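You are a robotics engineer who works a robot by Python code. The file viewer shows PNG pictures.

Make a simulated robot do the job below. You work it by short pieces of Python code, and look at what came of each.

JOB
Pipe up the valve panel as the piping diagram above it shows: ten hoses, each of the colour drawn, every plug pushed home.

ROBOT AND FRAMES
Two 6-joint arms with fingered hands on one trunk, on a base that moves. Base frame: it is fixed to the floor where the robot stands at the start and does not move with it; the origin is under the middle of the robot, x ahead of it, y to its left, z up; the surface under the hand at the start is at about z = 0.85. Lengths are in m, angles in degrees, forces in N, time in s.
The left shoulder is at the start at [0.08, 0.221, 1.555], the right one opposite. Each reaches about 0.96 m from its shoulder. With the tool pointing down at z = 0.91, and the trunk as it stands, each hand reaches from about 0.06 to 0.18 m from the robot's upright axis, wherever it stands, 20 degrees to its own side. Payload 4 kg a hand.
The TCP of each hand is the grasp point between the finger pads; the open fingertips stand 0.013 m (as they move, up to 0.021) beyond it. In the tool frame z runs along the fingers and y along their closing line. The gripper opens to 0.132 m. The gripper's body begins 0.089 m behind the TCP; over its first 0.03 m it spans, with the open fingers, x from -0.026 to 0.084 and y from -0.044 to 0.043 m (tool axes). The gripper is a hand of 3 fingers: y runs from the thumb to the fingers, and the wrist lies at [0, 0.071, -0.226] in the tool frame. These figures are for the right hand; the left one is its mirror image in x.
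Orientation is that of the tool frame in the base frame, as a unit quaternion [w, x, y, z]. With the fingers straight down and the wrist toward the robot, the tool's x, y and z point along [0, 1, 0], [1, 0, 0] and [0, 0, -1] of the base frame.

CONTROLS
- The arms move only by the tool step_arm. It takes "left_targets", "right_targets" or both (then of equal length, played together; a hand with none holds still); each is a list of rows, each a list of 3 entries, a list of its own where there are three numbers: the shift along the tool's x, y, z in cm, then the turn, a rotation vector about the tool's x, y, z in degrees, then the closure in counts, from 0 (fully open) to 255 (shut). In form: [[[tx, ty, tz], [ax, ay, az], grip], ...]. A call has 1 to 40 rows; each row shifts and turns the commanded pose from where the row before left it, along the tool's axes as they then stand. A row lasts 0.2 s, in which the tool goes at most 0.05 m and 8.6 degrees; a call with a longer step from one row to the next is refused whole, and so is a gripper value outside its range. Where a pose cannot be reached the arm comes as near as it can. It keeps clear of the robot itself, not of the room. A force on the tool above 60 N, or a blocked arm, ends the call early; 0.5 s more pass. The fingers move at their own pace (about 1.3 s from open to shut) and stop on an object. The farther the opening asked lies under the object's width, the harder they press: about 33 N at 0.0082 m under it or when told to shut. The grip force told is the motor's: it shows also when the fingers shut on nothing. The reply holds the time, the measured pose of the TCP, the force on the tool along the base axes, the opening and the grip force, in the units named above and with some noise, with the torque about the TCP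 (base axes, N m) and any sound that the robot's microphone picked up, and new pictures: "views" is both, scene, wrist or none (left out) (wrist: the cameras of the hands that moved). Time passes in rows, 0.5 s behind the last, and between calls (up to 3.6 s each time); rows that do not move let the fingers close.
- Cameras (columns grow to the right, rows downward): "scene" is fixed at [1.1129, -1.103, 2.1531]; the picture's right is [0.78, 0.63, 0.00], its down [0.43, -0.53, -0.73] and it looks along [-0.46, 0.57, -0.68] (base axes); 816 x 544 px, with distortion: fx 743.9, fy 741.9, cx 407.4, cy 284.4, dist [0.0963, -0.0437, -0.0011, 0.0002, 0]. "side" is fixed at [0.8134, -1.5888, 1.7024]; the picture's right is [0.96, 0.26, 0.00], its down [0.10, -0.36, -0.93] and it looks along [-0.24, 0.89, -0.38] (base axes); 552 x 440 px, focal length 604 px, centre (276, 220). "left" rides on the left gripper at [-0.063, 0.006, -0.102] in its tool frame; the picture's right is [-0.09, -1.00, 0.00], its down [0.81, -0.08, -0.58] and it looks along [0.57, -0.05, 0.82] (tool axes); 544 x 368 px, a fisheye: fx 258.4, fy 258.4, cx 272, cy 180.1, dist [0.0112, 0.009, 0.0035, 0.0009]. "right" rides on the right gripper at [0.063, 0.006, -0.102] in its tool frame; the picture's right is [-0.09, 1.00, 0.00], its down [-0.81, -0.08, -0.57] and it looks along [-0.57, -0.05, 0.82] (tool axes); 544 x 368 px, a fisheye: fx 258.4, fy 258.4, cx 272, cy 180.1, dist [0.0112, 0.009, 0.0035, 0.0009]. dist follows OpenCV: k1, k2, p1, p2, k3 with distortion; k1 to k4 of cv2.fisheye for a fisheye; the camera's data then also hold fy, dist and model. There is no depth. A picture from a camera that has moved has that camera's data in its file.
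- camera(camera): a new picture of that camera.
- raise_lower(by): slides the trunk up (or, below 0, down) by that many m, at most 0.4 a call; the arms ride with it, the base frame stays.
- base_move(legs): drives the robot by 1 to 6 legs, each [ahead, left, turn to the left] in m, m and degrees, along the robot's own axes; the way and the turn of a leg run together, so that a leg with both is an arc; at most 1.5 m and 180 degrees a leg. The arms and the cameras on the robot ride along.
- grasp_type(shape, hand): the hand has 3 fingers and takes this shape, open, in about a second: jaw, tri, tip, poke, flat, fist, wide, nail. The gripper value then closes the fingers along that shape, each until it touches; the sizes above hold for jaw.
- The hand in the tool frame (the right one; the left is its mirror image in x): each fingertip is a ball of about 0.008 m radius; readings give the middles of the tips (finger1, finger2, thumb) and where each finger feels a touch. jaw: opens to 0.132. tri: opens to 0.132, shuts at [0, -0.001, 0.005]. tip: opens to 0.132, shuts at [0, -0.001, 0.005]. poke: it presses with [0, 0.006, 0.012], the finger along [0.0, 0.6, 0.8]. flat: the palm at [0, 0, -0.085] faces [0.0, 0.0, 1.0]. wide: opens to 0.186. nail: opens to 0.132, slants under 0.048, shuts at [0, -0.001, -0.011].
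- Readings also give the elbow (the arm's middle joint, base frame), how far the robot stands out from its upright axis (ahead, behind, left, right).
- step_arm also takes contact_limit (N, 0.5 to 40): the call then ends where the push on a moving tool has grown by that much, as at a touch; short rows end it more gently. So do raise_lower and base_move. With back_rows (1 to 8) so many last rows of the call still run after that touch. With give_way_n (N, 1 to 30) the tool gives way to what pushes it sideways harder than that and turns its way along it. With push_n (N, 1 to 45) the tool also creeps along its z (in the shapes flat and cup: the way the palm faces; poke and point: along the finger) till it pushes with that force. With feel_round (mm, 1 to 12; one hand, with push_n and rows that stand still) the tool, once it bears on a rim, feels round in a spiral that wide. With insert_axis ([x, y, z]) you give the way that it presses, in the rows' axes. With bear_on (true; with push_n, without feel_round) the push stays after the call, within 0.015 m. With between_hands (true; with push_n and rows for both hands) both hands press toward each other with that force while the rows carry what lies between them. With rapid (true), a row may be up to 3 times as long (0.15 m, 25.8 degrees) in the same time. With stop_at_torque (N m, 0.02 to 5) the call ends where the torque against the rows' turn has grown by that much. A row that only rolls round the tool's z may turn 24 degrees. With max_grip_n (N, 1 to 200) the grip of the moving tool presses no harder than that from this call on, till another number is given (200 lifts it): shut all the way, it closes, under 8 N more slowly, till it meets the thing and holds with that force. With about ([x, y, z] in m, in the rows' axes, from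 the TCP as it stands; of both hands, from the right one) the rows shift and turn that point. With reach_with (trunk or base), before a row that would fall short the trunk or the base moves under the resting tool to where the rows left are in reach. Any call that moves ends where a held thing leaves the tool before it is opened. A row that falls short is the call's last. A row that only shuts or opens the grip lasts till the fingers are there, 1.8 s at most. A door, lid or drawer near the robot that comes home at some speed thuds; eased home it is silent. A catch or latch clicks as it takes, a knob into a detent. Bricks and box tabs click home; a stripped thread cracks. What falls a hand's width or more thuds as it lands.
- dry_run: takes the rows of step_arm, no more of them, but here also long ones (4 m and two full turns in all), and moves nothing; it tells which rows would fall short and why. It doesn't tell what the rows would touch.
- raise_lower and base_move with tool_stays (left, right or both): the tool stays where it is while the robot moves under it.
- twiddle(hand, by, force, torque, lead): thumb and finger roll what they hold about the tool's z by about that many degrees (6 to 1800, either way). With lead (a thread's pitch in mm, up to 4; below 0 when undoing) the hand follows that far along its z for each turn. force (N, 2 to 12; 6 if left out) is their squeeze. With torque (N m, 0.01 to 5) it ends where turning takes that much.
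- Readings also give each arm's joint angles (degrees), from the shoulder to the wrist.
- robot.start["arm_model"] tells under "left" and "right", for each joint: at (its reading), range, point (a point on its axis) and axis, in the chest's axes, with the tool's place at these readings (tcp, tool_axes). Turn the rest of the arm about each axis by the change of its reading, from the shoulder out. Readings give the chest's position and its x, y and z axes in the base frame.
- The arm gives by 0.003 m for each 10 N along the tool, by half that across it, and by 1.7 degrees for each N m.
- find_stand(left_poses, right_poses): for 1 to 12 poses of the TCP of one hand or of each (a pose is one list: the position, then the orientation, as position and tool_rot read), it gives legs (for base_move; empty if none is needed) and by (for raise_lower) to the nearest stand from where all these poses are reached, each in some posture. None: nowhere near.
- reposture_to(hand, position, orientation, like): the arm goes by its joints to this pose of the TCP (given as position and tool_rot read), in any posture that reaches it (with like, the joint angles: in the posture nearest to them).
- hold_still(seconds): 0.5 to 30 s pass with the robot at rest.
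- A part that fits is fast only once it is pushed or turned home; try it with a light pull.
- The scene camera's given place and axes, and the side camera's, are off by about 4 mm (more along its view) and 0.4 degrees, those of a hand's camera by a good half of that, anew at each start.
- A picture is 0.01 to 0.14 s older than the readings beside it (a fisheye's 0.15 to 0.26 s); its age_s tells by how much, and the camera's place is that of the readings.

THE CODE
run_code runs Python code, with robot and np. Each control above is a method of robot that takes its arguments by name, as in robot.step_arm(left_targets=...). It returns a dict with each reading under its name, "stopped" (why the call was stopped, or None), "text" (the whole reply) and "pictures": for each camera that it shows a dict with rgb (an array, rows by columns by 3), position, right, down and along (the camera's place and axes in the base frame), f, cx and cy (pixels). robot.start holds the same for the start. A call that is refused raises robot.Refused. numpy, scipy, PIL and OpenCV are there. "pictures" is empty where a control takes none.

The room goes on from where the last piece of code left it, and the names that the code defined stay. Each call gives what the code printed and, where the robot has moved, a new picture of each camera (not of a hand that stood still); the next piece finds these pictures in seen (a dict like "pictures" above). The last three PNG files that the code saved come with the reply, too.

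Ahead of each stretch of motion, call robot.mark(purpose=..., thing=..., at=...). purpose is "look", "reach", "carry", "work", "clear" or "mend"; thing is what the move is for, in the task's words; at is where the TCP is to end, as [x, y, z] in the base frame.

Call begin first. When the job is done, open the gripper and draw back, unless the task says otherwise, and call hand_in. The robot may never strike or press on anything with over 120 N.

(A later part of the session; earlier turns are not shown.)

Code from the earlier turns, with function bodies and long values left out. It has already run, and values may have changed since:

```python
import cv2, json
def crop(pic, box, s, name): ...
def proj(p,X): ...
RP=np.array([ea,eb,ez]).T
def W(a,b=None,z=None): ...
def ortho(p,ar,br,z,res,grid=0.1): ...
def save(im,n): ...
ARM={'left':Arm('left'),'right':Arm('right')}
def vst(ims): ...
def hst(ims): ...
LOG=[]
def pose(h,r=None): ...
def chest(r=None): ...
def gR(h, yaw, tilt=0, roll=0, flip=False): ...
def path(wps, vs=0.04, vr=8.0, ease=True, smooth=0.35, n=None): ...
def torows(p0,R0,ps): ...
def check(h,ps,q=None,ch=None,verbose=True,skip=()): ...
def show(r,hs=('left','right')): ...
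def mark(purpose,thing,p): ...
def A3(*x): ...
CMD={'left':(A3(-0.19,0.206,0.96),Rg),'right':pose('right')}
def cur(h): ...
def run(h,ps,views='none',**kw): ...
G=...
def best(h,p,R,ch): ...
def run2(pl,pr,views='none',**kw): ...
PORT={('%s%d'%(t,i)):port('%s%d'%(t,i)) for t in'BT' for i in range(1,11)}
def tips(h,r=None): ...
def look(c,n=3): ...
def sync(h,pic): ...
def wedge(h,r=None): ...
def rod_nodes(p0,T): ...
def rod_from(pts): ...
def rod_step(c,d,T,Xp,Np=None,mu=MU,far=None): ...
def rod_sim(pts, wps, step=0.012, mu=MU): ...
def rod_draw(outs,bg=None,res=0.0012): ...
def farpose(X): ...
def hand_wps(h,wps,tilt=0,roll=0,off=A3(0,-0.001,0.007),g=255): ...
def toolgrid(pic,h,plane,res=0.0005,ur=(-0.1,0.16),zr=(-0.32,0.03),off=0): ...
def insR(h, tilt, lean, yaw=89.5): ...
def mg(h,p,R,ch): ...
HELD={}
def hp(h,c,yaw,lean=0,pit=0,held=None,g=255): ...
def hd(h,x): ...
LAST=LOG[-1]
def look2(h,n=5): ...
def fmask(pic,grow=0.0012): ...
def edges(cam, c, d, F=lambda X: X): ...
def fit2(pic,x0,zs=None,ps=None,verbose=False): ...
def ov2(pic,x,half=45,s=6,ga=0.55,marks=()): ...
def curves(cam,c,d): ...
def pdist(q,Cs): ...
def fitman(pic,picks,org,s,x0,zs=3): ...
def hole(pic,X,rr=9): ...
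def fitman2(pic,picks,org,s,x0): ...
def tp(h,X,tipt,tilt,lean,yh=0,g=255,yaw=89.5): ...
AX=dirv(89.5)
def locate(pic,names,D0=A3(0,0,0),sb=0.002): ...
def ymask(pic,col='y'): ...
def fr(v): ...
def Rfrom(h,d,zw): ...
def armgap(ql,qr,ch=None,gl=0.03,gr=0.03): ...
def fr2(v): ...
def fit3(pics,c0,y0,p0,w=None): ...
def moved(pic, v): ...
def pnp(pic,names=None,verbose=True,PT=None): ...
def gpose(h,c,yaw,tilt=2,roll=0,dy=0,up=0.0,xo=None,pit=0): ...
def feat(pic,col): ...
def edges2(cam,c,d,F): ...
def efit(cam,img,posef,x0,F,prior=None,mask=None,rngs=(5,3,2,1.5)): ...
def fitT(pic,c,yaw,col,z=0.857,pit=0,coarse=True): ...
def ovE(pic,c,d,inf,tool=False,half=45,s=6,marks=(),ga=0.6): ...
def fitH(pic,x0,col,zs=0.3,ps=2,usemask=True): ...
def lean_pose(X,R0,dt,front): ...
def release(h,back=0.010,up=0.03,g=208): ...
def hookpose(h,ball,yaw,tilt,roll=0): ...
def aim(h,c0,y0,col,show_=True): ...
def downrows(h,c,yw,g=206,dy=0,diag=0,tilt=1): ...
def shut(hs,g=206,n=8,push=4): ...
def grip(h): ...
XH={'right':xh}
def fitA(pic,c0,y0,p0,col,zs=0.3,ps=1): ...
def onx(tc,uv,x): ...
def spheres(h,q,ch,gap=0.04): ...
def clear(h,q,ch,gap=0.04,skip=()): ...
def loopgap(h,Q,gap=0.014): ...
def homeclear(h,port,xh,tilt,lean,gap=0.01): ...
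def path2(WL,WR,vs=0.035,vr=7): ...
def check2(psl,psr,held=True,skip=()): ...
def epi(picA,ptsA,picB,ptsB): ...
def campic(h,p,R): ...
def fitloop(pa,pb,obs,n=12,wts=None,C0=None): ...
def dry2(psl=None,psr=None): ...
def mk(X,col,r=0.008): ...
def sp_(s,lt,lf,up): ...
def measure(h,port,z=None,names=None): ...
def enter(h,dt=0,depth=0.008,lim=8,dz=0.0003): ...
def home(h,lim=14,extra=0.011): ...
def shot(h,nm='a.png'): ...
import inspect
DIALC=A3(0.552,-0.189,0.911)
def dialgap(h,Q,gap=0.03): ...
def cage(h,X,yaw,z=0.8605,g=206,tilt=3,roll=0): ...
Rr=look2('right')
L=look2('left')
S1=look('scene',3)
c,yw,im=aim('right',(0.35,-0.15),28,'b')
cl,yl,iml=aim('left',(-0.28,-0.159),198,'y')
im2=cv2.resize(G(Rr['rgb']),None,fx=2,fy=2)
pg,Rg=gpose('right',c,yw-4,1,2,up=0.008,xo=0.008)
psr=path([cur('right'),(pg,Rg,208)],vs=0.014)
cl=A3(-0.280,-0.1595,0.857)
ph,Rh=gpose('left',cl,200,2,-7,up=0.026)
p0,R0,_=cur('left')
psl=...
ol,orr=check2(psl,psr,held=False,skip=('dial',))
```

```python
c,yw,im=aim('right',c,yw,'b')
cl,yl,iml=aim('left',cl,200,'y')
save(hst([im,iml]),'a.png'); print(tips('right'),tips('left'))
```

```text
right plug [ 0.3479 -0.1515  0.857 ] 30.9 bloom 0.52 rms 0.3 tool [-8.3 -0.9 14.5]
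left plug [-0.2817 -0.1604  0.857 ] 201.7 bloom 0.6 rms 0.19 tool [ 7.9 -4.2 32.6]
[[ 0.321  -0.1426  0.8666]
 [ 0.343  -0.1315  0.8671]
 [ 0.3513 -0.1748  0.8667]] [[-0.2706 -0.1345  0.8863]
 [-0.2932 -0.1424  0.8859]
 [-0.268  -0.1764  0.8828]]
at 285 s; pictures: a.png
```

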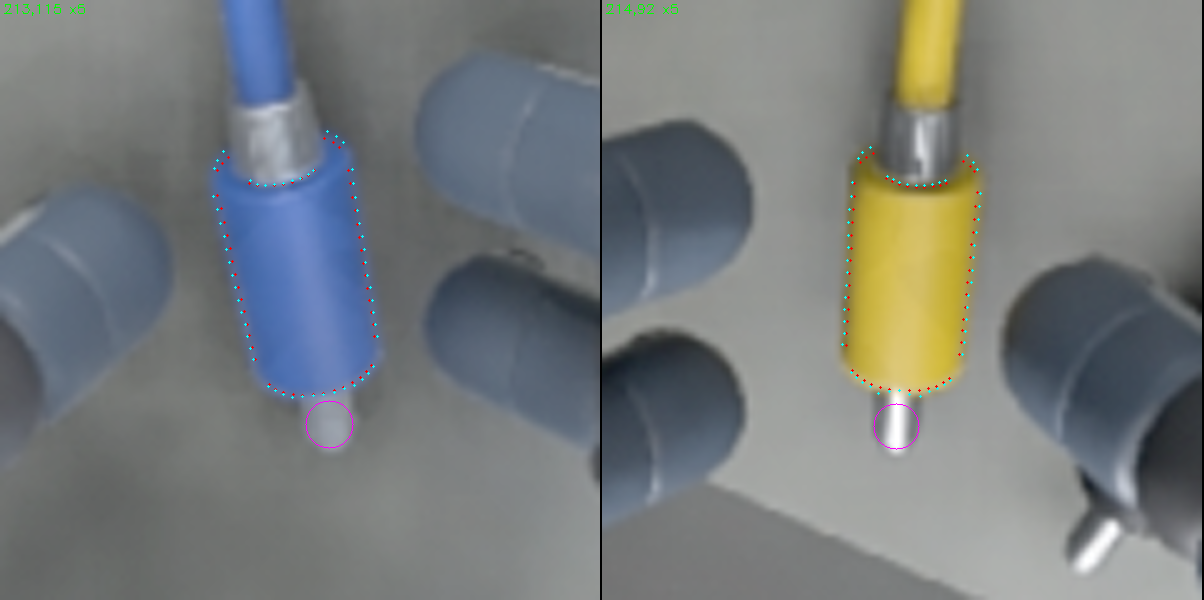

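```python
def gripok(h):
    t=LAST.get(h+'_touch') or [None]*3; return 0.006<LAST[h+'_finger_gap']<0.0135 and sum(x is not None for x in t)>=2 and t[2] is not None
def prepose(h,port,tilt,lean,xh=None,off=0.012):
    xh=XH[h] if xh is None else xh; cc,dd=hd(h,xh); return tp(h,PORT[port]-off*AX+A3(0,0,0.001),cc+0.026*dd,tilt,lean,xh[3])
XH['right']=A3(-6.5,-1.2,7.5,-4,1); HELD['right']=hd('right',XH['right'])
pg,Rg=gpose('right',c,yw-3,1,1,up=0.0035)
psd=path([cur('right'),(pg,Rg,208)],vs=0.004,ease=False)
pre=prepose('right','T8',1.5,18)
def carryT8(p0,R0):
    return path([(p0,R0,255),(p0+A3(-0.004,-0.001,0.015),R0,255),(A3(0.30,-0.15,0.95),insR('right',5,14,45),255),(A3(0.20,-0.135,1.055),insR('right',6,22,75),255),(pre[0]+A3(0.008,-0.016,0),pre[1],255),pre],vs=0.028,vr=6)
ps_=carryT8(pg-A3(0,0,0.0035),Rg); o_=check('right',psd+ps_,skip=('dial',)); print(dialgap('right',o_['Q'],0.024),len(ps_),np.round(o_['m']))
ok=dry2(None,psd+ps_)
if ok and o_['margin']>2:
    mark('reach','blue hose, free plug',pg); run('right',psd); r=shut(['right'],n=12); grip('right')
    if gripok('right'):
        mark('carry','blue hose, plug to BAR 3 V',pre[0]); r=run('right',carryT8(*CMD['right'])); grip('right'); show(r,('right',))
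```

```text
right n 18 ikerr 0.0000 margin 5.1@15 [  -7.   11.  101.  -23. -110.  -91.] maxstep 10 clear 0.013 wrist-T10@1 end [  -9.   14.   97.  -24. -109.  -91.]
(0.007, 'finger', 1) 16 [14. 14. 13. 11. 10. 11. 11. 11. 10.  9.  8.  7.  6.  6.  5.  5.  5.  6.]
dry: every row is in reach
right gap 0.0107 gf 12.0 touch [[0.0092, 0.0072, 0.0072], [-0.0114, 0.0064, 0.0067], [0.0005, -0.008, 0.0053]] [24, 21, 27]
right gap 0.0 gf 5.6 touch None [None, None, None]
right p [ 0.2441 -0.1431  1.0091] F [0.1681 0.1083 1.1   ] M [ 0.0006  0.0361 -0.01  ] gap 0.0 gf 5.6 q [   4.1    1.6  100.4  -22.3 -106.4  -67.9]
t 290.2 chest [-0.0045 -0.6333  1.5853] {'stopped': 'stopped in row 11 (right hand): the held thing left the tool; the commanded pose is now the measured one', "right joints allow a turn about the tool's z of": [10.0, -100.0], 'heard': 'thud', 'stopped in row 11 (right hand)': 'the held thing left the tool; the commanded pose is now the measured one'}
at 290 s; pictures: scene, right, side
```

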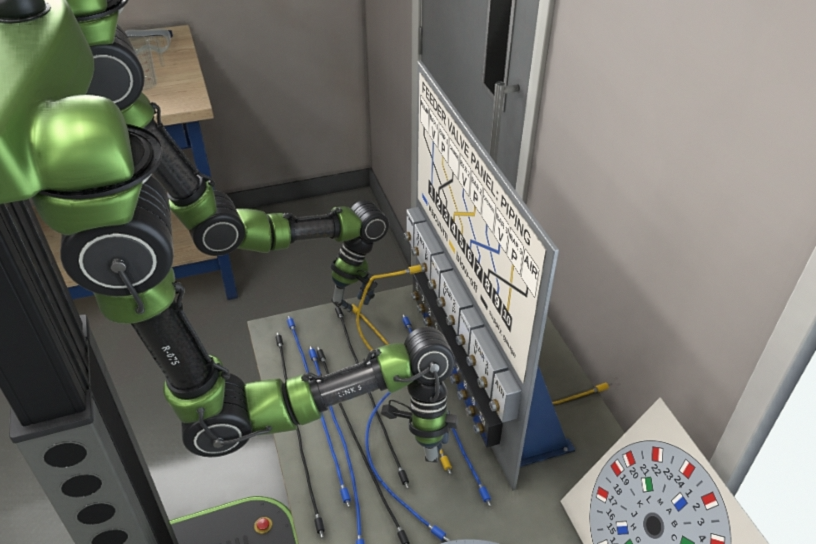

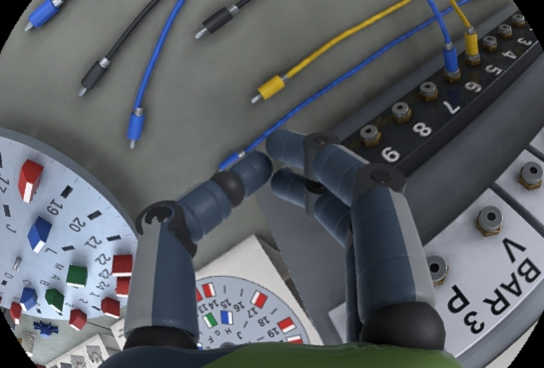

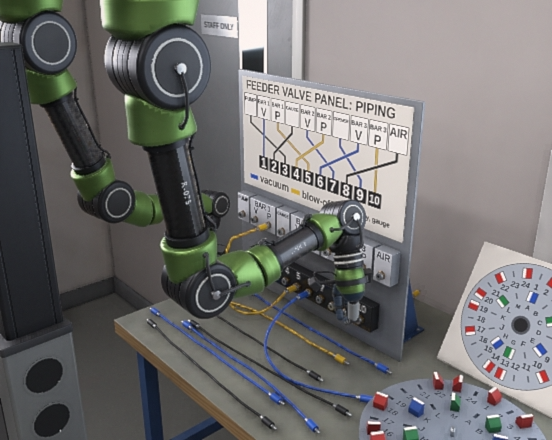

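```python
if gripok('right') and pose('right')[0][2]>1.0: e=measure('right','T8',z=7.5)
```

```text
at 290 s; pictures: none, as the robot has not moved
```

```python
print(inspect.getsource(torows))
for i,r_ in enumerate(LOG):
    if r_['clock']<150: continue
    for h in('left','right'):
        t_=r_.get(h+'_touch')
        if t_ and any(t is not None for t in t_):
            T_=np.array(r_[h+'_fingertips'])*1000
            d_=[None if t is None else np.round(np.array(t)*1000-T_[k],1).tolist() for k,t in enumerate(t_)]
            print(i,h[0],'t%.0f z%.3f gf%.1f'%(r_['clock'],pose(h,r_)[0][2],r_[h+'_grasp_force']),'tips',np.round(T_[:,1:],1).tolist(),'d',d_,r_.get('heard') or '')
print(LAST['text'])
```

```text
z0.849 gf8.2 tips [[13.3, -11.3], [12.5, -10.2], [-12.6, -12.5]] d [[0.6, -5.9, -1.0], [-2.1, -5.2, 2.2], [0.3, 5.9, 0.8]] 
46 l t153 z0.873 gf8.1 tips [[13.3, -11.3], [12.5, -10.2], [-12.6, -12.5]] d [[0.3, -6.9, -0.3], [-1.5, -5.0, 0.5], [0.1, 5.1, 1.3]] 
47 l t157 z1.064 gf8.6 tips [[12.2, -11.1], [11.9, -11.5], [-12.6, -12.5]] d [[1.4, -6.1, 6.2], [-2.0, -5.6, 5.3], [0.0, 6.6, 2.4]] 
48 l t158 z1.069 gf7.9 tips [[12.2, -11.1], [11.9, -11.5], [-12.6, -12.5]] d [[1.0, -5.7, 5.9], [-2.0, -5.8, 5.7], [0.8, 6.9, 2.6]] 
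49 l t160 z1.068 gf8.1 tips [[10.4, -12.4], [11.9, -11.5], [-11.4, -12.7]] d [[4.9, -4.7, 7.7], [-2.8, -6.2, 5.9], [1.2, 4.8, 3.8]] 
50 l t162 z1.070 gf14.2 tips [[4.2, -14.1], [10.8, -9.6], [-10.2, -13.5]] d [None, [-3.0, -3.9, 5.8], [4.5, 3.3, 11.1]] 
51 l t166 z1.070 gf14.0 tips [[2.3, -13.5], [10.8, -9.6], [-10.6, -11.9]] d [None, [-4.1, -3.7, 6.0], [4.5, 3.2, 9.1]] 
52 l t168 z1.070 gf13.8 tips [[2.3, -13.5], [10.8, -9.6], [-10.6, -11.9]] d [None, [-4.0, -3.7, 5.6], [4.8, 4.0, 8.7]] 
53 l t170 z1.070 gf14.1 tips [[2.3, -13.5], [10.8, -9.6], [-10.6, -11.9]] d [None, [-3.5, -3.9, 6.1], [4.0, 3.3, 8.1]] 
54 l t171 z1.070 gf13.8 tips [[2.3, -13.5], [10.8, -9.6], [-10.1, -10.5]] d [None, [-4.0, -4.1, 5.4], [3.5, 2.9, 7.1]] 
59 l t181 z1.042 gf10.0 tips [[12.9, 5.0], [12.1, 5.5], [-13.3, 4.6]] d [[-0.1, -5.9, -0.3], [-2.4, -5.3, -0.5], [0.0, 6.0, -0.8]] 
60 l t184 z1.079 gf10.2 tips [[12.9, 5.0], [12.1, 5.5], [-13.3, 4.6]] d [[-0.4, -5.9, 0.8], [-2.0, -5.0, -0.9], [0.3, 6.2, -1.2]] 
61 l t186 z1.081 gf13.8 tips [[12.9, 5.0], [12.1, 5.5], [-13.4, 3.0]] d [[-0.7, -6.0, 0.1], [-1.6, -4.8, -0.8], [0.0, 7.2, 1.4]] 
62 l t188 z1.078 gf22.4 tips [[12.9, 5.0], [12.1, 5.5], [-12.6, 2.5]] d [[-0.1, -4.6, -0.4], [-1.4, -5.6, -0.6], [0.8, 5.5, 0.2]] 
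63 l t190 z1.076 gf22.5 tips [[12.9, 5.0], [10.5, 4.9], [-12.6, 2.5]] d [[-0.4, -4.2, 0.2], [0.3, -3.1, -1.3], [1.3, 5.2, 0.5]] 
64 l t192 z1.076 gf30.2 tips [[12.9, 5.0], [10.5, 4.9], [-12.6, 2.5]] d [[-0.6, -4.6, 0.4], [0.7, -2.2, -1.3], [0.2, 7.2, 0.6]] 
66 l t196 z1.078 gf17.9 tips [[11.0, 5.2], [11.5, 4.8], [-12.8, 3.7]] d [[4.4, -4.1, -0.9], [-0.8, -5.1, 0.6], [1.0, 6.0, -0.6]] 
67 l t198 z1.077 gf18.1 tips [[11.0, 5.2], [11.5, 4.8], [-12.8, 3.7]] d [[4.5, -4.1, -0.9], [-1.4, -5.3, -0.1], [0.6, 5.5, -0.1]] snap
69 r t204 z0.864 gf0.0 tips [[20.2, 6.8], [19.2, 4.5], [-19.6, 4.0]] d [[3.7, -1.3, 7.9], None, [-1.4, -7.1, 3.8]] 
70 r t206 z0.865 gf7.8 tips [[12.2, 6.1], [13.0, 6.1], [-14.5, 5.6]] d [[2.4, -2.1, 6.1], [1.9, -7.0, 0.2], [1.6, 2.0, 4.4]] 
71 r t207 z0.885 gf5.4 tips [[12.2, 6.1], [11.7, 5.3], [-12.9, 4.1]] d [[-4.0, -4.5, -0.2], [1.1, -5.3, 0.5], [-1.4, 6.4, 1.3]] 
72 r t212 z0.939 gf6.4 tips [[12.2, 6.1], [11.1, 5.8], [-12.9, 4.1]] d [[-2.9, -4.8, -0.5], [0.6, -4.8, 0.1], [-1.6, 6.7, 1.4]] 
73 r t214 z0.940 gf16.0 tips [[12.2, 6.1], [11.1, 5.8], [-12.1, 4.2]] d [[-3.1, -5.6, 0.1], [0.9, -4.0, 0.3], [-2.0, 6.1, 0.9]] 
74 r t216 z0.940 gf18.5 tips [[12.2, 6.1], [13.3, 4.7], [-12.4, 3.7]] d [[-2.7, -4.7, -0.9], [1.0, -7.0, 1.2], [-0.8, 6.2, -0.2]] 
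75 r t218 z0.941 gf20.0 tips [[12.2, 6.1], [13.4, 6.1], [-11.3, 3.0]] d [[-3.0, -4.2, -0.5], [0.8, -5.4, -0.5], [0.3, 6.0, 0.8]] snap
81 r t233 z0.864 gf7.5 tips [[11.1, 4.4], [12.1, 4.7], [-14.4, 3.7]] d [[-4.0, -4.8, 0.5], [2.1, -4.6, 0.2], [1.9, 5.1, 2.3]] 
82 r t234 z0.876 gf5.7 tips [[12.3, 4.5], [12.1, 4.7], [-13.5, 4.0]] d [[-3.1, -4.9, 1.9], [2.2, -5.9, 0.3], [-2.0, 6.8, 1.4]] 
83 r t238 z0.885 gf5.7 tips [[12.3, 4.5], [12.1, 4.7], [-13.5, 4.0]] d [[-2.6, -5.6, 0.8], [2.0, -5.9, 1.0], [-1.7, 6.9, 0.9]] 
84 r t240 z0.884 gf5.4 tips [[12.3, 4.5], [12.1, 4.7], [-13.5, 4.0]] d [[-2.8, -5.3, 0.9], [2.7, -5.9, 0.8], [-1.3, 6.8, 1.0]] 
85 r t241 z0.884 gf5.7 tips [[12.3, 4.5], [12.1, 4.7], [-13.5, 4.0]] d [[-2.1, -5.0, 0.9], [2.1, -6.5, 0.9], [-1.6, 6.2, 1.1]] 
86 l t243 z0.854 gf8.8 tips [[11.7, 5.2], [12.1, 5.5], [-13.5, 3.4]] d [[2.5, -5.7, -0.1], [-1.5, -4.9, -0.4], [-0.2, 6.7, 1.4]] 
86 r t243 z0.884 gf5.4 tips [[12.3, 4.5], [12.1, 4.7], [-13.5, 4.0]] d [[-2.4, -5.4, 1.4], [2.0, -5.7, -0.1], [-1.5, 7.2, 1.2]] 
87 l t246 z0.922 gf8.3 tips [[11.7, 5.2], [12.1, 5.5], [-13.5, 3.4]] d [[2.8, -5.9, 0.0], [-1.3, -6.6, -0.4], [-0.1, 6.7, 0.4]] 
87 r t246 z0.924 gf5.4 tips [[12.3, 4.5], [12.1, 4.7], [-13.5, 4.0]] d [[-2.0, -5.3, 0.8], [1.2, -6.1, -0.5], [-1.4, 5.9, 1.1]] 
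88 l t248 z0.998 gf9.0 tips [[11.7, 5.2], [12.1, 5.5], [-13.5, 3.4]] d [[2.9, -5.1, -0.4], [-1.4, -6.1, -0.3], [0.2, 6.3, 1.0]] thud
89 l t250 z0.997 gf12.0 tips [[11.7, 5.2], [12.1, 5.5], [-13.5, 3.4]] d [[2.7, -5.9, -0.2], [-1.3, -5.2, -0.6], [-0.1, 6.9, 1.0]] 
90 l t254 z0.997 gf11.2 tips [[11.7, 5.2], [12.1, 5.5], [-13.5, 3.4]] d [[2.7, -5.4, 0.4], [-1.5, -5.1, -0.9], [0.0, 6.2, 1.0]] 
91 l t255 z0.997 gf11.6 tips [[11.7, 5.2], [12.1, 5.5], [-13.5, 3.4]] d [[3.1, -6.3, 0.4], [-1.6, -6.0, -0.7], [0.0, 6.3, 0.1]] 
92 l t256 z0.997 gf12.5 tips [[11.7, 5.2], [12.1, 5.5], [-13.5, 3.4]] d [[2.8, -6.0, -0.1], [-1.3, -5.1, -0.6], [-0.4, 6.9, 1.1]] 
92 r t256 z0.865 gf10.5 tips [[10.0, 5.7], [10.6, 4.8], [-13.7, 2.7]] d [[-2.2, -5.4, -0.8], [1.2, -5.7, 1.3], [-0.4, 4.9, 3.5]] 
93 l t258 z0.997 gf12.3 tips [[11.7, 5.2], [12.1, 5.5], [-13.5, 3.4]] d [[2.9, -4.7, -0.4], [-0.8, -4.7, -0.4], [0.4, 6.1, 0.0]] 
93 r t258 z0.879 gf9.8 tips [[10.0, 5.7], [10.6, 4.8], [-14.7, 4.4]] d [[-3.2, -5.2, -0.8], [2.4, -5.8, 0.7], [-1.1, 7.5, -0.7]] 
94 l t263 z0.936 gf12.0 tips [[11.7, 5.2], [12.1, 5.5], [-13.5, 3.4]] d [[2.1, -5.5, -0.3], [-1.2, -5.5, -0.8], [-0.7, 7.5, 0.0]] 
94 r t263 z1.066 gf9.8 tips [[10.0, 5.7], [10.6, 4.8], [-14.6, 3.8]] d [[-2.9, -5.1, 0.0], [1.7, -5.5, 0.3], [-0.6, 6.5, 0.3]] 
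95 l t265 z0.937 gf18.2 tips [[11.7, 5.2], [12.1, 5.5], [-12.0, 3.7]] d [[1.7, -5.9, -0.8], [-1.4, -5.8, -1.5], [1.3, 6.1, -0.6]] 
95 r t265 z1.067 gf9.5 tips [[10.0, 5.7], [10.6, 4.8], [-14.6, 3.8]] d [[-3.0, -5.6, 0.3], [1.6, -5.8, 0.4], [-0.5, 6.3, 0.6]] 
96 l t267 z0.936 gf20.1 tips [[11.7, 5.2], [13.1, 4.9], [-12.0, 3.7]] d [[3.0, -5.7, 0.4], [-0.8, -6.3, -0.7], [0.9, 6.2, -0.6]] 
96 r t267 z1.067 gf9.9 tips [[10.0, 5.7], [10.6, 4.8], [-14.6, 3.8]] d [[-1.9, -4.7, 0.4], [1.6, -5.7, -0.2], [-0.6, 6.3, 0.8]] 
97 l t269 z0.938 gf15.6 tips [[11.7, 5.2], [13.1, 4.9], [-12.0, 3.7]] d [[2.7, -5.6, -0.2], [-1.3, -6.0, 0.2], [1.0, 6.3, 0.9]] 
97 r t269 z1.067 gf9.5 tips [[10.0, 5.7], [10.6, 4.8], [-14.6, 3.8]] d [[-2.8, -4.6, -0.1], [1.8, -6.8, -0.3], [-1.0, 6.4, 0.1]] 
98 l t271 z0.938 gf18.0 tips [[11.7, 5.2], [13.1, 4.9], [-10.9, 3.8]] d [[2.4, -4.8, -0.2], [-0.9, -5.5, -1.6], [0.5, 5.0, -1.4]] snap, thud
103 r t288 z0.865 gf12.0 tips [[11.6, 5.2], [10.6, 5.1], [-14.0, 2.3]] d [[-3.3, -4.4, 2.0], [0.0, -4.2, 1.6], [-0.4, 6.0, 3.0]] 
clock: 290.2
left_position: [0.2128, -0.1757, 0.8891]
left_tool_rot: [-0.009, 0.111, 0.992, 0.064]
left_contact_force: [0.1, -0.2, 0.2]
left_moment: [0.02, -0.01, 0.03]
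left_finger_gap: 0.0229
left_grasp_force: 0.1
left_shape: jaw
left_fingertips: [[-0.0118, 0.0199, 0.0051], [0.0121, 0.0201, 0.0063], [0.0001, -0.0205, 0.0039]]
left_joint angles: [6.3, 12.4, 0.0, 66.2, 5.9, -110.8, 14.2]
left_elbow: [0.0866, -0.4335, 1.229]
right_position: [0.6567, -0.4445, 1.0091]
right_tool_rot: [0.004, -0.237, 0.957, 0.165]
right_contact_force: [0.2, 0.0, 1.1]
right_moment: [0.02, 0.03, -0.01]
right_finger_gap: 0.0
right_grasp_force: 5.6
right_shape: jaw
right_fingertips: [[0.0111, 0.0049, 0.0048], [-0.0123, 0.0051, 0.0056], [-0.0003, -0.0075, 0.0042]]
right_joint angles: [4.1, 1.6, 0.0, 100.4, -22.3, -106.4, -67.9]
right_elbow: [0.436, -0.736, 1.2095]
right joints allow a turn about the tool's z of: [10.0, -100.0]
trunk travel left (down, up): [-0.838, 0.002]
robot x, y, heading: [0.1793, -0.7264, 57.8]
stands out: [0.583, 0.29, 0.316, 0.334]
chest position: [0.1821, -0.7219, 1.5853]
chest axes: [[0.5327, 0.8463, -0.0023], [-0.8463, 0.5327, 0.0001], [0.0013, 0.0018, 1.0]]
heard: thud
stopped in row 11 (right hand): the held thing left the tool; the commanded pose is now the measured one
at 290 s; pictures: none, as the robot has not moved
```

```python
for i in list(range(70,73))+list(range(81,len(LOG))):
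    r_=LOG[i]; s_='%d t%.0f '%(i,r_['clock'])
    for h in('left','right'):
        p_,R_=pose(h,r_); s_+='| %s F%s M%s '%(h[0],np.round(R_.T@(np.array(r_[h+'_contact_force'])@RP),1),np.round(R_.T@(np.array(r_[h+'_moment'])@RP),2))
    print(s_)
Rr=look2('right'); sync('right',Rr); S1=look('scene',3)
save(vst([G(ortho(Rr,(-0.1,0.45),(-0.33,-0.02),0.857,0.0005,0.05),0.7),G(ortho(S1,(-0.36,0.42),(-0.42,0.0),0.855,0.0007),0.8)]),'a.png')
crop(G(Rr['rgb']),(190,90,400,260),5,'b.png')
print([k for k in robot.start if k not in LAST]); print(robot.start['text'][:1500])
```

```text
70 t206 | l F[0.3 0.4 0.1] M[ 0.02  0.01 -0.01] | r F[-0.3  1.  -4.2] M[0.01 0.05 0.02] 
71 t207 | l F[-0.2 -0.4  0.3] M[-0.01  0.    0.02] | r F[ 0.7  0.8 -0.1] M[0.01 0.02 0.01] 
72 t212 | l F[-0.2 -0.5  0.1] M[-0.01 -0.02 -0.01] | r F[ 0.1 -1.  -0.5] M[-0.03 -0.01 -0.02] 
81 t233 | l F[-0.4  0.7 -0.5] M[-0.02 -0.    0.03] | r F[ 0.3 -0.2 -2.2] M[ 0.04  0.07 -0.02] 
82 t234 | l F[-0.4  0.2 -0.3] M[0.01 0.02 0.01] | r F[-0.3 -0.3  0. ] M[-0.01  0.04 -0.02] 
83 t238 | l F[-0.1  0.6 -0.7] M[-0.05  0.   -0.02] | r F[ 0.7 -0.9  0.9] M[ 0.01 -0.03 -0.03] 
84 t240 | l F[ 0.5  0.8 -0.6] M[ 0.01  0.01 -0.01] | r F[-0.7  0.2 -0.9] M[-0.01 -0.   -0.02] 
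85 t241 | l F[ 0.7  0.2 -0.4] M[ 0.01  0.01 -0.02] | r F[-0.1 -0.4  0.6] M[0.06 0.01 0.01] 
86 t243 | l F[-0.2  0.4 -0.2] M[ 0.03 -0.02 -0.03] | r F[-1.  -0.6  0.1] M[ 0.    0.03 -0.02] 
87 t246 | l F[-0.8 -0.3  0. ] M[-0.01  0.    0.01] | r F[ 0.4 -0.2 -0.6] M[0.01 0.02 0.01] 
88 t248 | l F[ 0.3  0.3 -0.3] M[-0.04 -0.01 -0.02] | r F[-0.4 -0.4  0.2] M[-0.02  0.01  0.01] 
89 t250 | l F[ 0.4 -0.4  0.5] M[-0.02 -0.03 -0.02] | r F[ 0.2  0.2 -0.2] M[0.01 0.04 0.01] 
90 t254 | l F[0.1 0.2 0.5] M[-0.01 -0.02  0.  ] | r F[-0.4 -0.4 -1.4] M[-0.   -0.04 -0.02] 
91 t255 | l F[-0.1 -0.1  0.8] M[0.02 0.03 0.04] | r F[ 0.4  0.3 -0.2] M[-0.02 -0.02 -0.  ] 
92 t256 | l F[0.3 0.5 0.2] M[ 0.03 -0.   -0.01] | r F[ 1.  -0.1 -2.4] M[0.02 0.   0.02] 
93 t258 | l F[ 0.2 -0.3  0.4] M[-0.01  0.01  0.02] | r F[-0.4  0.2  0.4] M[-0.01  0.04 -0.06] 
94 t263 | l F[-0.2 -0.1 -0.5] M[-0.02  0.03 -0.02] | r F[-0.5  0.8  0.5] M[ 0.02 -0.01 -0.02] 
95 t265 | l F[-5.7  0.8 -1.1] M[-0.02  0.01 -0.03] | r F[-0.6 -0.8  0.5] M[ 0.04 -0.    0.  ] 
96 t267 | l F[-6.8  0.5 -3.2] M[ 0.02  0.01 -0.03] | r F[ 0.2 -0.1 -0.2] M[-0.02  0.02  0.01] 
97 t269 | l F[-10.8   0.7   0.2] M[-0.01 -0.08 -0.01] | r F[0.5 0.2 1. ] M[ 0.02 -0.01 -0.01] 
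98 t271 | l F[-9.   0.7 -5.7] M[-0.   -0.07 -0.03] | r F[ 0.1 -0.4 -0.1] M[-0.01 -0.01  0.01] 
99 t277 | l F[ 0.7 -0.3  0.3] M[-0.04  0.01  0.03] | r F[ 0.3 -0.2  0.1] M[-0.03 -0.02  0.  ] 
100 t281 | l F[0.2 0.4 0.6] M[-0.    0.03 -0.02] | r F[0.  0.2 0.2] M[-0.   -0.03 -0.02] 
101 t285 | l F[ 0.  -0.5 -0.5] M[ 0.03 -0.01  0.  ] | r F[-0.1  0.1 -0.2] M[-0.   -0.01 -0.02] 
102 t286 | l F[-0.4 -0.5 -0.2] M[-0.01 -0.    0.02] | r F[-0.4  0.4  0.1] M[ 0.03 -0.03 -0.01] 
103 t288 | l F[-0.1 -0.9  0.4] M[ 0.03  0.01 -0.02] | r F[-0.  -0.8 -2.9] M[-0.01  0.   -0.03] 
104 t290 | l F[-0.1 -0.1 -0.2] M[-0.02 -0.   -0.03] | r F[-0.3  0.3 -1.1] M[-0.03  0.01  0.02] 
['arm_model']
clock: 0.0
left_position: [0.59, 0.0911, 1.0235]
left_tool_rot: [0.213, 0.685, 0.685, 0.127]
left_contact_force: [1.3, 0.2, 0.3]
left_moment: [0.0, -0.01, 0.0]
left_finger_gap: 0.1318
left_grasp_force: 0.1
left_shape: jaw
left_fingertips: [[-0.0122, 0.0744, 0.0051], [0.0125, 0.0736, 0.0056], [-0.0003, -0.0751, 0.0042]]
left_joint angles: [-12.3, 15.1, 0.0, 90.1, 9.7, -115.4, 13.3]
left_elbow: [0.2138, 0.1917, 1.2044]
right_position: [0.5691, -0.3991, 0.9425]
right_tool_rot: [0.0, 0.707, 0.707, 0.0]
right_contact_force: [0.5, -1.1, 0.0]
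right_moment: [0.01, 0.01, 0.01]
right_finger_gap: 0.1321
right_grasp_force: 0.1
right_shape: jaw
right_fingertips: [[0.0124, 0.0735, 0.0052], [-0.0122, 0.0739, 0.0043], [-0.0004, -0.0752, 0.0048]]
right_joint angles: [17.7, 37.4, 0.0, 40.3, -12.5, -115.7, -19.3]
right_elbow: [0.3257, -0.301, 1.2824]
trunk travel left (down, up): [-0.808, 0.032]
robot x, y, heading: [-0.0019, 0.0024, -0.0]
stands out: [0.702, 0.29, 0.305, 0.449]
chest position: [0.0041, 0.0002, 1.5549]
chest axes: [[1.0, 0.0, -0.003], [0.0, 1.0, 0.0008], [0.003, -0.0008, 1.0]]
at 290 s; pictures: a.png, b.png
```

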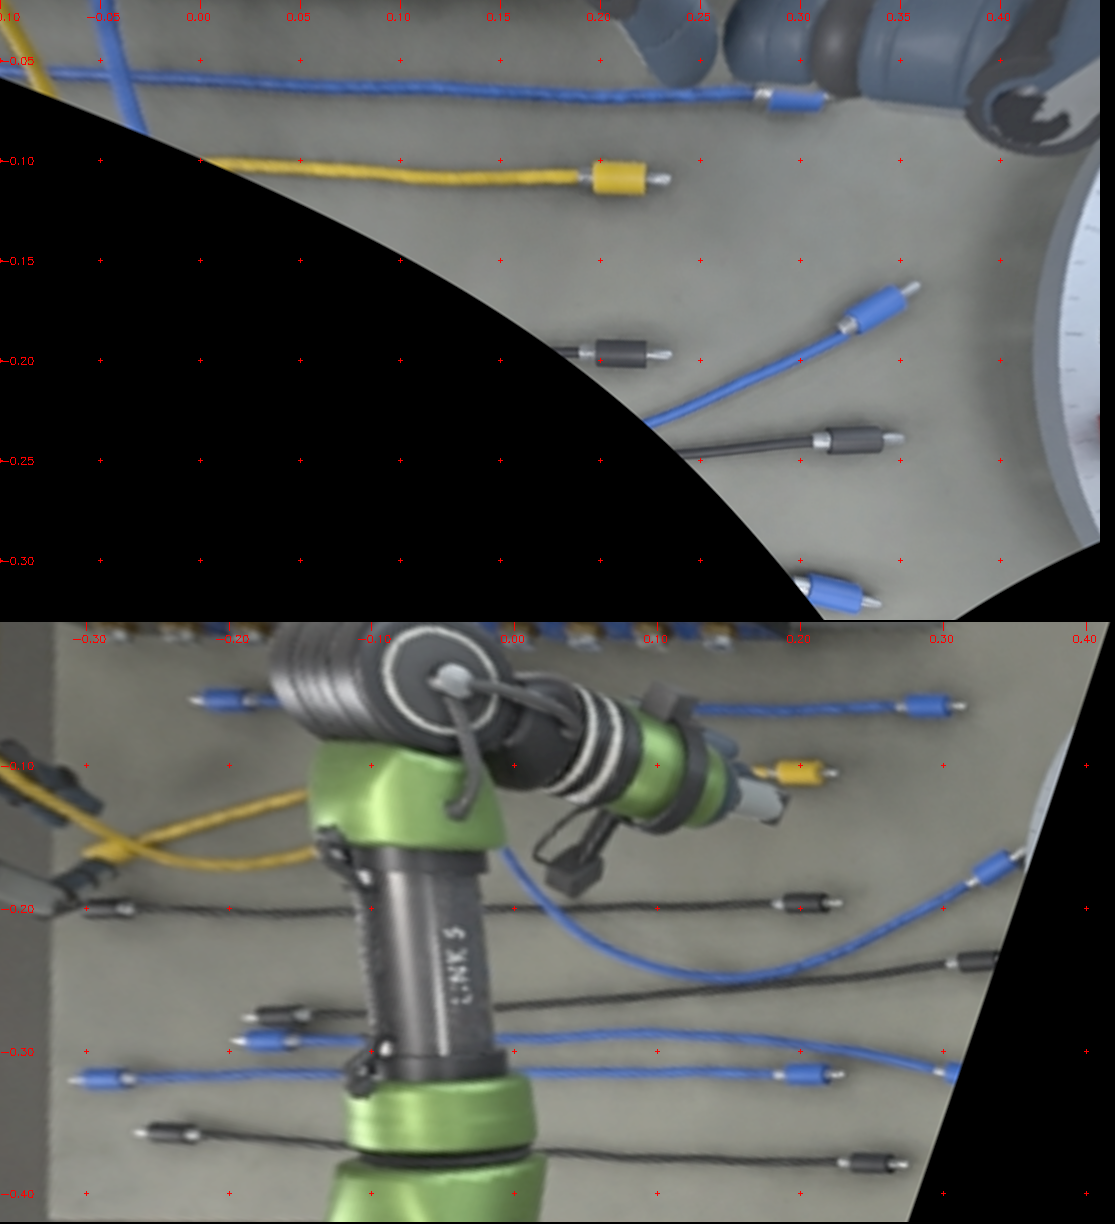

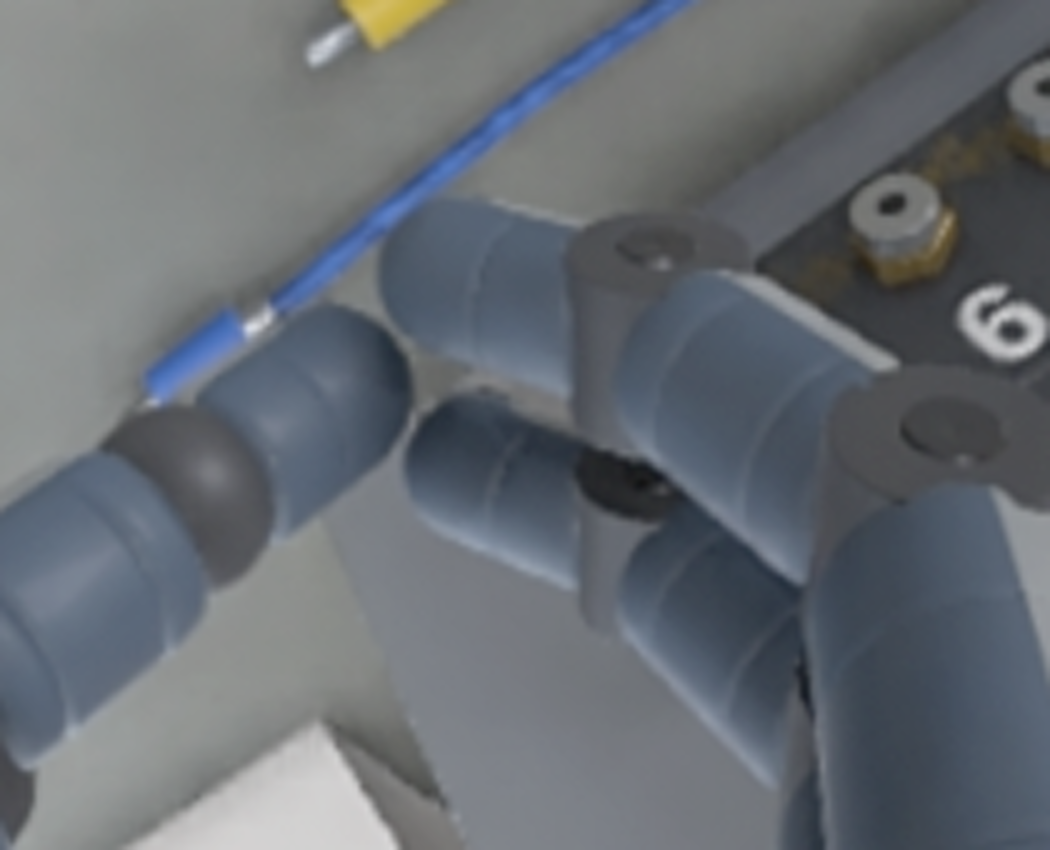

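```python
for i in (85,86,87,88):
    r_=LOG[i]; P_=[]
    for h in('left','right'):
        p_,R_=pose(h,r_); f_=R_[:,0]*(1 if h=='left' else -1); P_.append((p_+0.006*f_,f_))
        print(i,h,np.round(p_,3),'yaw %.0f'%np.degrees(np.arctan2(f_[1],f_[0])),'z-axis',np.round(R_[:,2],2),r_['stopped'] if h=='right' else '')
    print('  span',np.linalg.norm(P_[0][0]-P_[1][0]).round(3),'ferrule span',np.linalg.norm(P_[0][0]-0.023*P_[0][1]-P_[1][0]+0.023*P_[1][1]).round(3))
for i in (88,89,98,99,104): print(i,LOG[i]['right_fingertips'],LOG[i]['right_finger_gap'],LOG[i]['right_grasp_force'])
for i in range(93,99): print(i,LOG[i]['stopped'])
print([ (i,r_['clock'],r_.get('heard')) for i,r_ in enumerate(LOG) if r_.get('heard')])
for i in range(0,59):
    r_=LOG[i]
    for h in('left','right'):
        t_=r_.get(h+'_touch')
        if t_ and any(t is not None for t in t_) and i<47:
            T_=np.array(r_[h+'_fingertips'])*1000
            d_=[None if t is None else np.round(np.array(t)*1000-T_[k],1).tolist() for k,t in enumerate(t_)]
            print(i,h[0],r_[h+'_shape'],'t%.0f z%.3f gf%.1f'%(r_['clock'],pose(h,r_)[0][2],r_[h+'_grasp_force']),'tips',np.round(T_[:,1:],1).tolist(),'d',d_,r_.get('heard') or '')
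```

```text
85 left [-0.354 -0.106  0.854] yaw 178 z-axis [ 0.12  0.27 -0.96] 
85 right [ 0.118 -0.142  0.884] yaw 0 z-axis [ 0.02  0.27 -0.96] None
  span 0.486 ferrule span 0.44
86 left [-0.354 -0.106  0.854] yaw 178 z-axis [ 0.12  0.27 -0.96] 
86 right [ 0.117 -0.142  0.884] yaw 0 z-axis [ 0.02  0.27 -0.96] None
  span 0.485 ferrule span 0.44
87 left [-0.303 -0.277  0.922] yaw 175 z-axis [-0.02  0.43 -0.9 ] 
87 right [ 0.159 -0.283  0.924] yaw 7 z-axis [-0.02  0.39 -0.92] None
  span 0.474 ferrule span 0.428
88 left [-0.167 -0.302  0.998] yaw 147 z-axis [ 0.22  0.46 -0.86] 
88 right [ 0.272 -0.291  1.022] yaw 21 z-axis [-0.14  0.54 -0.83] stopped in row 9 (right hand): the held thing left the tool; the commanded pose is now the measured one
  span 0.451 ferrule span 0.41
88 [[0.0116, 0.0056, 0.0055], [-0.0117, 0.0059, 0.0051], [0.0003, -0.0073, 0.0041]] 0.0002 5.6
89 [[0.012, 0.0169, 0.0043], [-0.0125, 0.0159, 0.006], [0.0006, -0.0172, 0.0038]] 0.0153 0.1
98 [[0.0117, 0.004, 0.0033], [-0.0118, 0.0034, 0.0039], [0.0004, -0.0059, 0.0005]] 0.0046 10.0
99 [[0.0122, 0.0216, 0.0049], [-0.0119, 0.0222, 0.0061], [0.0, -0.0231, 0.0037]] 0.0273 0.0
104 [[0.0111, 0.0049, 0.0048], [-0.0123, 0.0051, 0.0056], [-0.0003, -0.0075, 0.0042]] 0.0 5.6
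93 None
94 None
95 None
96 stopped in row 6 (left hand): the force on the tool changed by as much as was asked; the commanded pose now lies on the row's line, as far along as the tool got
97 None
98 stopped in row 6 (left hand): the force on the tool changed by as much as was asked; the commanded pose now lies on the row's line, as far along as the tool got
[(22, 89.6, 'thud'), (67, 197.8, 'snap'), (75, 218.0, 'snap'), (88, 247.7, 'thud'), (98, 270.6, 'snap, thud'), (104, 290.2, 'thud')]
2 l jaw t9 z0.863 gf0.1 tips [[25.3, 4.7], [24.9, 4.5], [-26.2, 3.5]] d [None, [2.4, -0.5, 9.0], None] 
3 l jaw t10 z0.863 gf33.1 tips [[11.0, 5.3], [10.5, 5.6], [-12.4, 2.3]] d [[0.4, -5.1, 0.0], [-0.2, -4.2, -0.9], [0.0, 4.0, 1.5]] 
4 l jaw t12 z0.960 gf32.7 tips [[11.0, 5.3], [10.5, 5.6], [-12.4, 2.3]] d [[0.0, -5.6, 0.1], [0.7, -5.2, 0.3], [0.4, 4.3, 1.4]] 
5 l jaw t16 z1.342 gf33.1 tips [[11.2, 4.5], [10.5, 5.6], [-12.4, 2.3]] d [[1.4, -4.6, 1.5], [-0.4, -3.9, -0.5], [-0.6, 3.5, 2.8]] 
10 l nail t29 z0.848 gf0.1 tips [[22.1, -10.3], [21.0, -11.7], [-23.0, -12.1]] d [None, None, [-1.4, 1.3, 11.8]] 
11 l nail t30 z0.849 gf0.0 tips [[22.1, -10.3], [21.0, -11.7], [-22.1, -12.0]] d [None, None, [-0.3, 1.0, 10.7]] 
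12 l nail t33 z0.846 gf8.1 tips [[12.4, -10.7], [13.1, -10.8], [-13.9, -12.7]] d [[1.6, -5.1, -1.6], [-2.4, -5.9, -0.6], [-0.4, 5.5, 2.6]] 
13 l nail t34 z0.870 gf8.5 tips [[12.4, -10.7], [13.1, -10.8], [-13.9, -12.7]] d [[0.9, -5.2, -0.8], [-2.7, -6.4, -0.3], [-0.1, 6.5, 0.6]] 
14 l nail t37 z0.949 gf8.1 tips [[12.4, -10.7], [13.1, -10.8], [-13.9, -12.7]] d [[1.5, -5.7, -1.6], [-1.9, -6.6, 0.5], [-0.1, 6.8, -0.1]] 
15 l nail t45 z0.949 gf7.4 tips [[12.4, -10.7], [13.1, -10.8], [-13.9, -12.7]] d [[1.0, -5.2, -1.2], [-2.5, -6.1, 0.0], [0.8, 7.0, -0.3]] 
16 l nail t49 z1.119 gf9.8 tips [[11.5, -10.8], [7.2, -13.2], [-11.4, -13.9]] d [[3.6, -4.2, -0.8], None, [-3.7, 6.0, 1.1]] 
17 l nail t55 z1.119 gf12.1 tips [[12.7, -10.6], [3.0, -13.1], [-10.2, -11.9]] d [[3.1, -5.5, 0.8], None, [-2.7, 5.0, 0.2]] 
18 l nail t60 z1.119 gf12.3 tips [[10.5, -10.1], [3.0, -13.1], [-11.2, -11.4]] d [[2.9, -3.8, 0.8], None, [-3.4, 5.6, -1.2]] 
19 l nail t68 z1.120 gf11.7 tips [[10.5, -10.1], [3.0, -13.1], [-11.2, -11.4]] d [[2.6, -3.5, 0.7], None, [-3.3, 6.0, -0.6]] 
20 l nail t80 z1.385 gf12.3 tips [[10.5, -10.1], [3.0, -13.1], [-11.2, -11.4]] d [[2.3, -3.5, 0.9], None, [-2.8, 6.3, -0.6]] 
21 l nail t88 z1.385 gf5.1 tips [[10.5, -10.1], [5.9, -12.7], [-12.4, -12.6]] d [[1.6, -4.5, -1.0], None, [-4.5, 6.3, 0.2]] 
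29 r jaw t114 z0.871 gf0.1 tips [[19.0, 5.1], [19.2, 4.7], [-22.5, 4.3]] d [None, None, [-0.9, 7.2, 6.1]] 
32 r jaw t120 z0.867 gf0.1 tips [[16.2, 5.3], [16.6, 4.5], [-19.1, 4.2]] d [[3.4, -1.4, 8.8], None, None] 
33 r jaw t122 z0.867 gf7.7 tips [[13.8, 4.4], [13.4, 5.4], [-12.0, 2.8]] d [[1.4, -4.3, 3.1], [0.7, -5.5, 2.8], [-0.2, 6.2, 2.0]] 
34 r jaw t123 z0.867 gf0.1 tips [[16.3, 4.8], [17.0, 4.9], [-16.1, 4.0]] d [[3.5, -1.5, 9.4], None, None] 
35 r jaw t125 z0.867 gf0.0 tips [[18.9, 5.8], [17.0, 4.9], [-16.1, 4.0]] d [[3.5, 0.4, 9.9], None, None] 
37 r jaw t128 z0.864 gf8.1 tips [[12.8, 5.3], [11.6, 4.7], [-14.3, 2.8]] d [[0.1, -5.7, 1.7], [0.8, -5.6, 1.5], [1.4, 2.2, 6.5]] 
38 r jaw t130 z0.900 gf8.2 tips [[12.8, 5.3], [11.6, 4.7], [-14.1, 2.6]] d [[0.0, -5.3, -1.3], [1.1, -5.5, 0.4], [-0.3, 6.3, 1.4]] 
39 r jaw t137 z0.869 gf8.7 tips [[12.8, 5.3], [11.6, 4.7], [-14.1, 2.6]] d [[-0.2, -5.7, -1.1], [0.9, -5.7, -0.4], [-0.2, 6.7, 1.7]] 
40 r jaw t139 z0.866 gf0.1 tips [[20.8, 4.8], [19.9, 4.1], [-22.0, 4.0]] d [None, None, [3.3, -2.1, 11.2]] 
44 l nail t148 z0.850 gf0.1 tips [[22.5, -12.1], [21.5, -11.4], [-23.7, -11.5]] d [None, None, [-4.1, 0.7, 10.8]] 
45 l nail t151 z0.849 gf8.2 tips [[13.3, -11.3], [12.5, -10.2], [-12.6, -12.5]] d [[0.6, -5.9, -1.0], [-2.1, -5.2, 2.2], [0.3, 5.9, 0.8]] 
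46 l nail t153 z0.873 gf8.1 tips [[13.3, -11.3], [12.5, -10.2], [-12.6, -12.5]] d [[0.3, -6.9, -0.3], [-1.5, -5.0, 0.5], [0.1, 5.1, 1.3]]
at 290 s; pictures: none, as the robot has not moved
```

```python
c=A3(0.334,-0.172,0.857); XO=0.0015
ph,Rh=gpose('right',c,26,2,4,up=0.02)
psr=path([cur('right'),(A3(0.305,-0.17,0.93),gR('right',33,4,11),210),(ph,Rh,206)],vs=0.028)
o_=check('right',psr,skip=('dial',)); print(dialgap('right',o_['Q'],0.026))
pg,Rg=gpose('right',c,26,1,1); o2=check('right',[(pg,Rg,206)],q=o_['Q'][-1],skip=('dial',)); print(dialgap('right',o2['Q'],0.026))
for ln in(0,5,10,15): print('T8',ln,homeclear('right','T8',[-6.5,-1,7.5,0,0],2,ln))
if dry2(None,psr) and o_['margin']>2:
    mark('mend','blue hose: pick up the slipped plug',pg); r=run('right',psr)
```

```text
right n 8 ikerr 0.0000 margin 7.9@3 [   8.    3.   88.  -23. -107.  -49.] maxstep 8 clear 0.040 wrist-T10@7 end [  12.   12.   65.  -23. -105.  -37.]
(0.022, 'finger', 7)
right n 1 ikerr 0.0000 margin 12.4@0 [  12.   16.   55.  -23. -103.  -35.] maxstep 10 clear 0.024 wrist-T10@0 end [  12.   16.   55.  -23. -103.  -35.]
(0.021, 'finger', 0)
T8 0 (2, (0.0093, 'finger', 'topblk'))
T8 5 (3, (0.0093, 'finger', 'topblk'))
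T8 10 (4, (0.0093, 'finger', 'topblk'))
T8 15 (5, (0.0093, 'finger', 'topblk'))
dry: every row is in reach
at 292 s; pictures: scene, right, side
```

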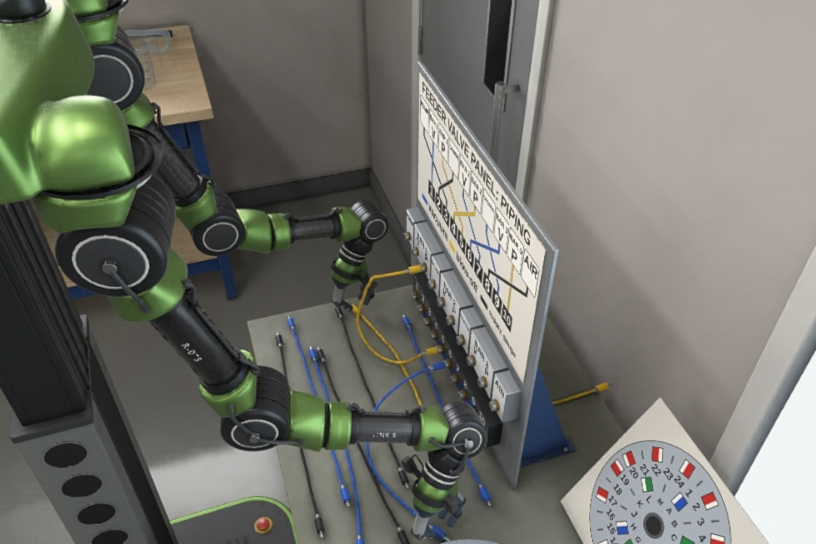

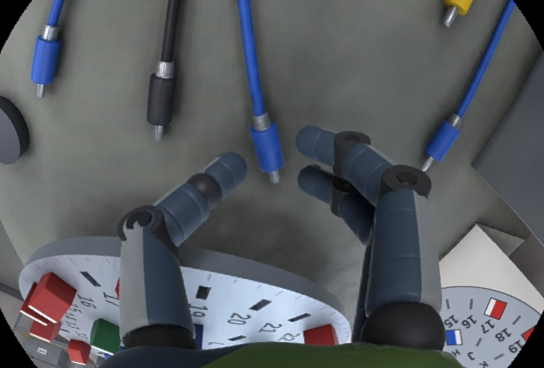

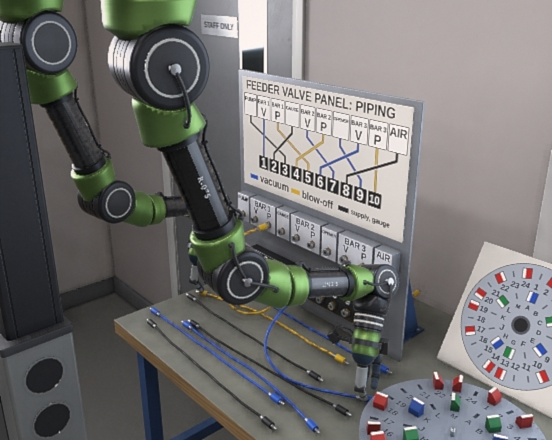

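```python
c,yw,im=aim('right',c,27,'b'); save(im,'a.png'); print(tips('right'),LAST['right_fingertips'])
```

```text
right plug [ 0.3359 -0.172   0.857 ] 31.7 bloom 0.33 rms 0.27 tool [-1.4 -3.4 26.9]
[[ 0.3134 -0.1562  0.8786]
 [ 0.3353 -0.1465  0.8779]
 [ 0.3418 -0.1898  0.8771]] [[0.0115, 0.0213, 0.0052], [-0.0124, 0.0204, 0.0067], [0.0007, -0.0214, 0.0041]]
at 292 s; pictures: a.png
```

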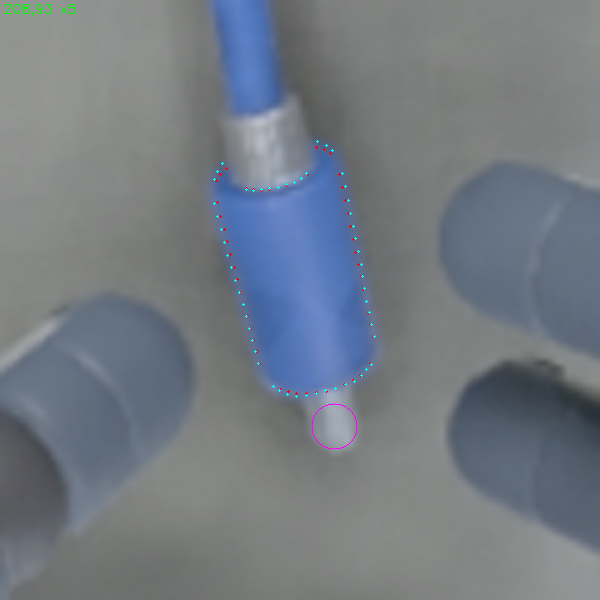

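```python
def tch(h):
    t_=LAST.get(h+'_touch') or [None]*3; T_=np.array(LAST[h+'_fingertips'])*1000
    print(h,'gap %.1f gf %.1f'%(LAST[h+'_finger_gap']*1000,LAST[h+'_grasp_force']),'tips',np.round(T_[:,1:],1).tolist(),'d',[None if t is None else np.round(np.array(t)*1000-T_[k],1).tolist() for k,t in enumerate(t_)],LAST.get('heard') or '',LAST['stopped'] or '')
psd=downrows('right',c,yw-1,g=208,tilt=0.5)
mark('mend','blue hose: pick up the slipped plug',psd[-1][0]); run('right',psd); tch('right'); r=shut(['right'],n=10,push=3); tch('right'); print(pose('right')[0])
if gripok('right'):
    p0,R0=CMD['right']; mark('carry','blue hose, plug to BAR 3 V',pre[0])
    r=run('right',[(p0+A3(0,0,0.004),R0,255),(p0+A3(-0.001,0,0.010),R0,255),(p0+A3(-0.003,0,0.016),R0,255)]); tch('right')
```

```text
right gap 23.8 gf 0.1 tips [[21.3, 5.2], [20.4, 6.7], [-21.5, 4.3]] d [None, None, [2.1, -0.7, 10.9]]  
right gap 10.3 gf 10.0 tips [[12.4, 5.1], [11.6, 4.6], [-14.3, 2.7]] d [[0.3, -6.2, 2.5], [0.1, -6.1, 2.2], [-0.1, 6.2, 3.3]]  
[ 0.3344 -0.1718  0.8653]
right gap 10.0 gf 9.4 tips [[12.4, 5.1], [11.6, 4.6], [-14.3, 2.7]] d [[1.1, -6.6, 1.9], [1.1, -5.8, 2.2], [0.8, 6.3, 3.6]]
at 296 s; pictures: scene, right, side
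```

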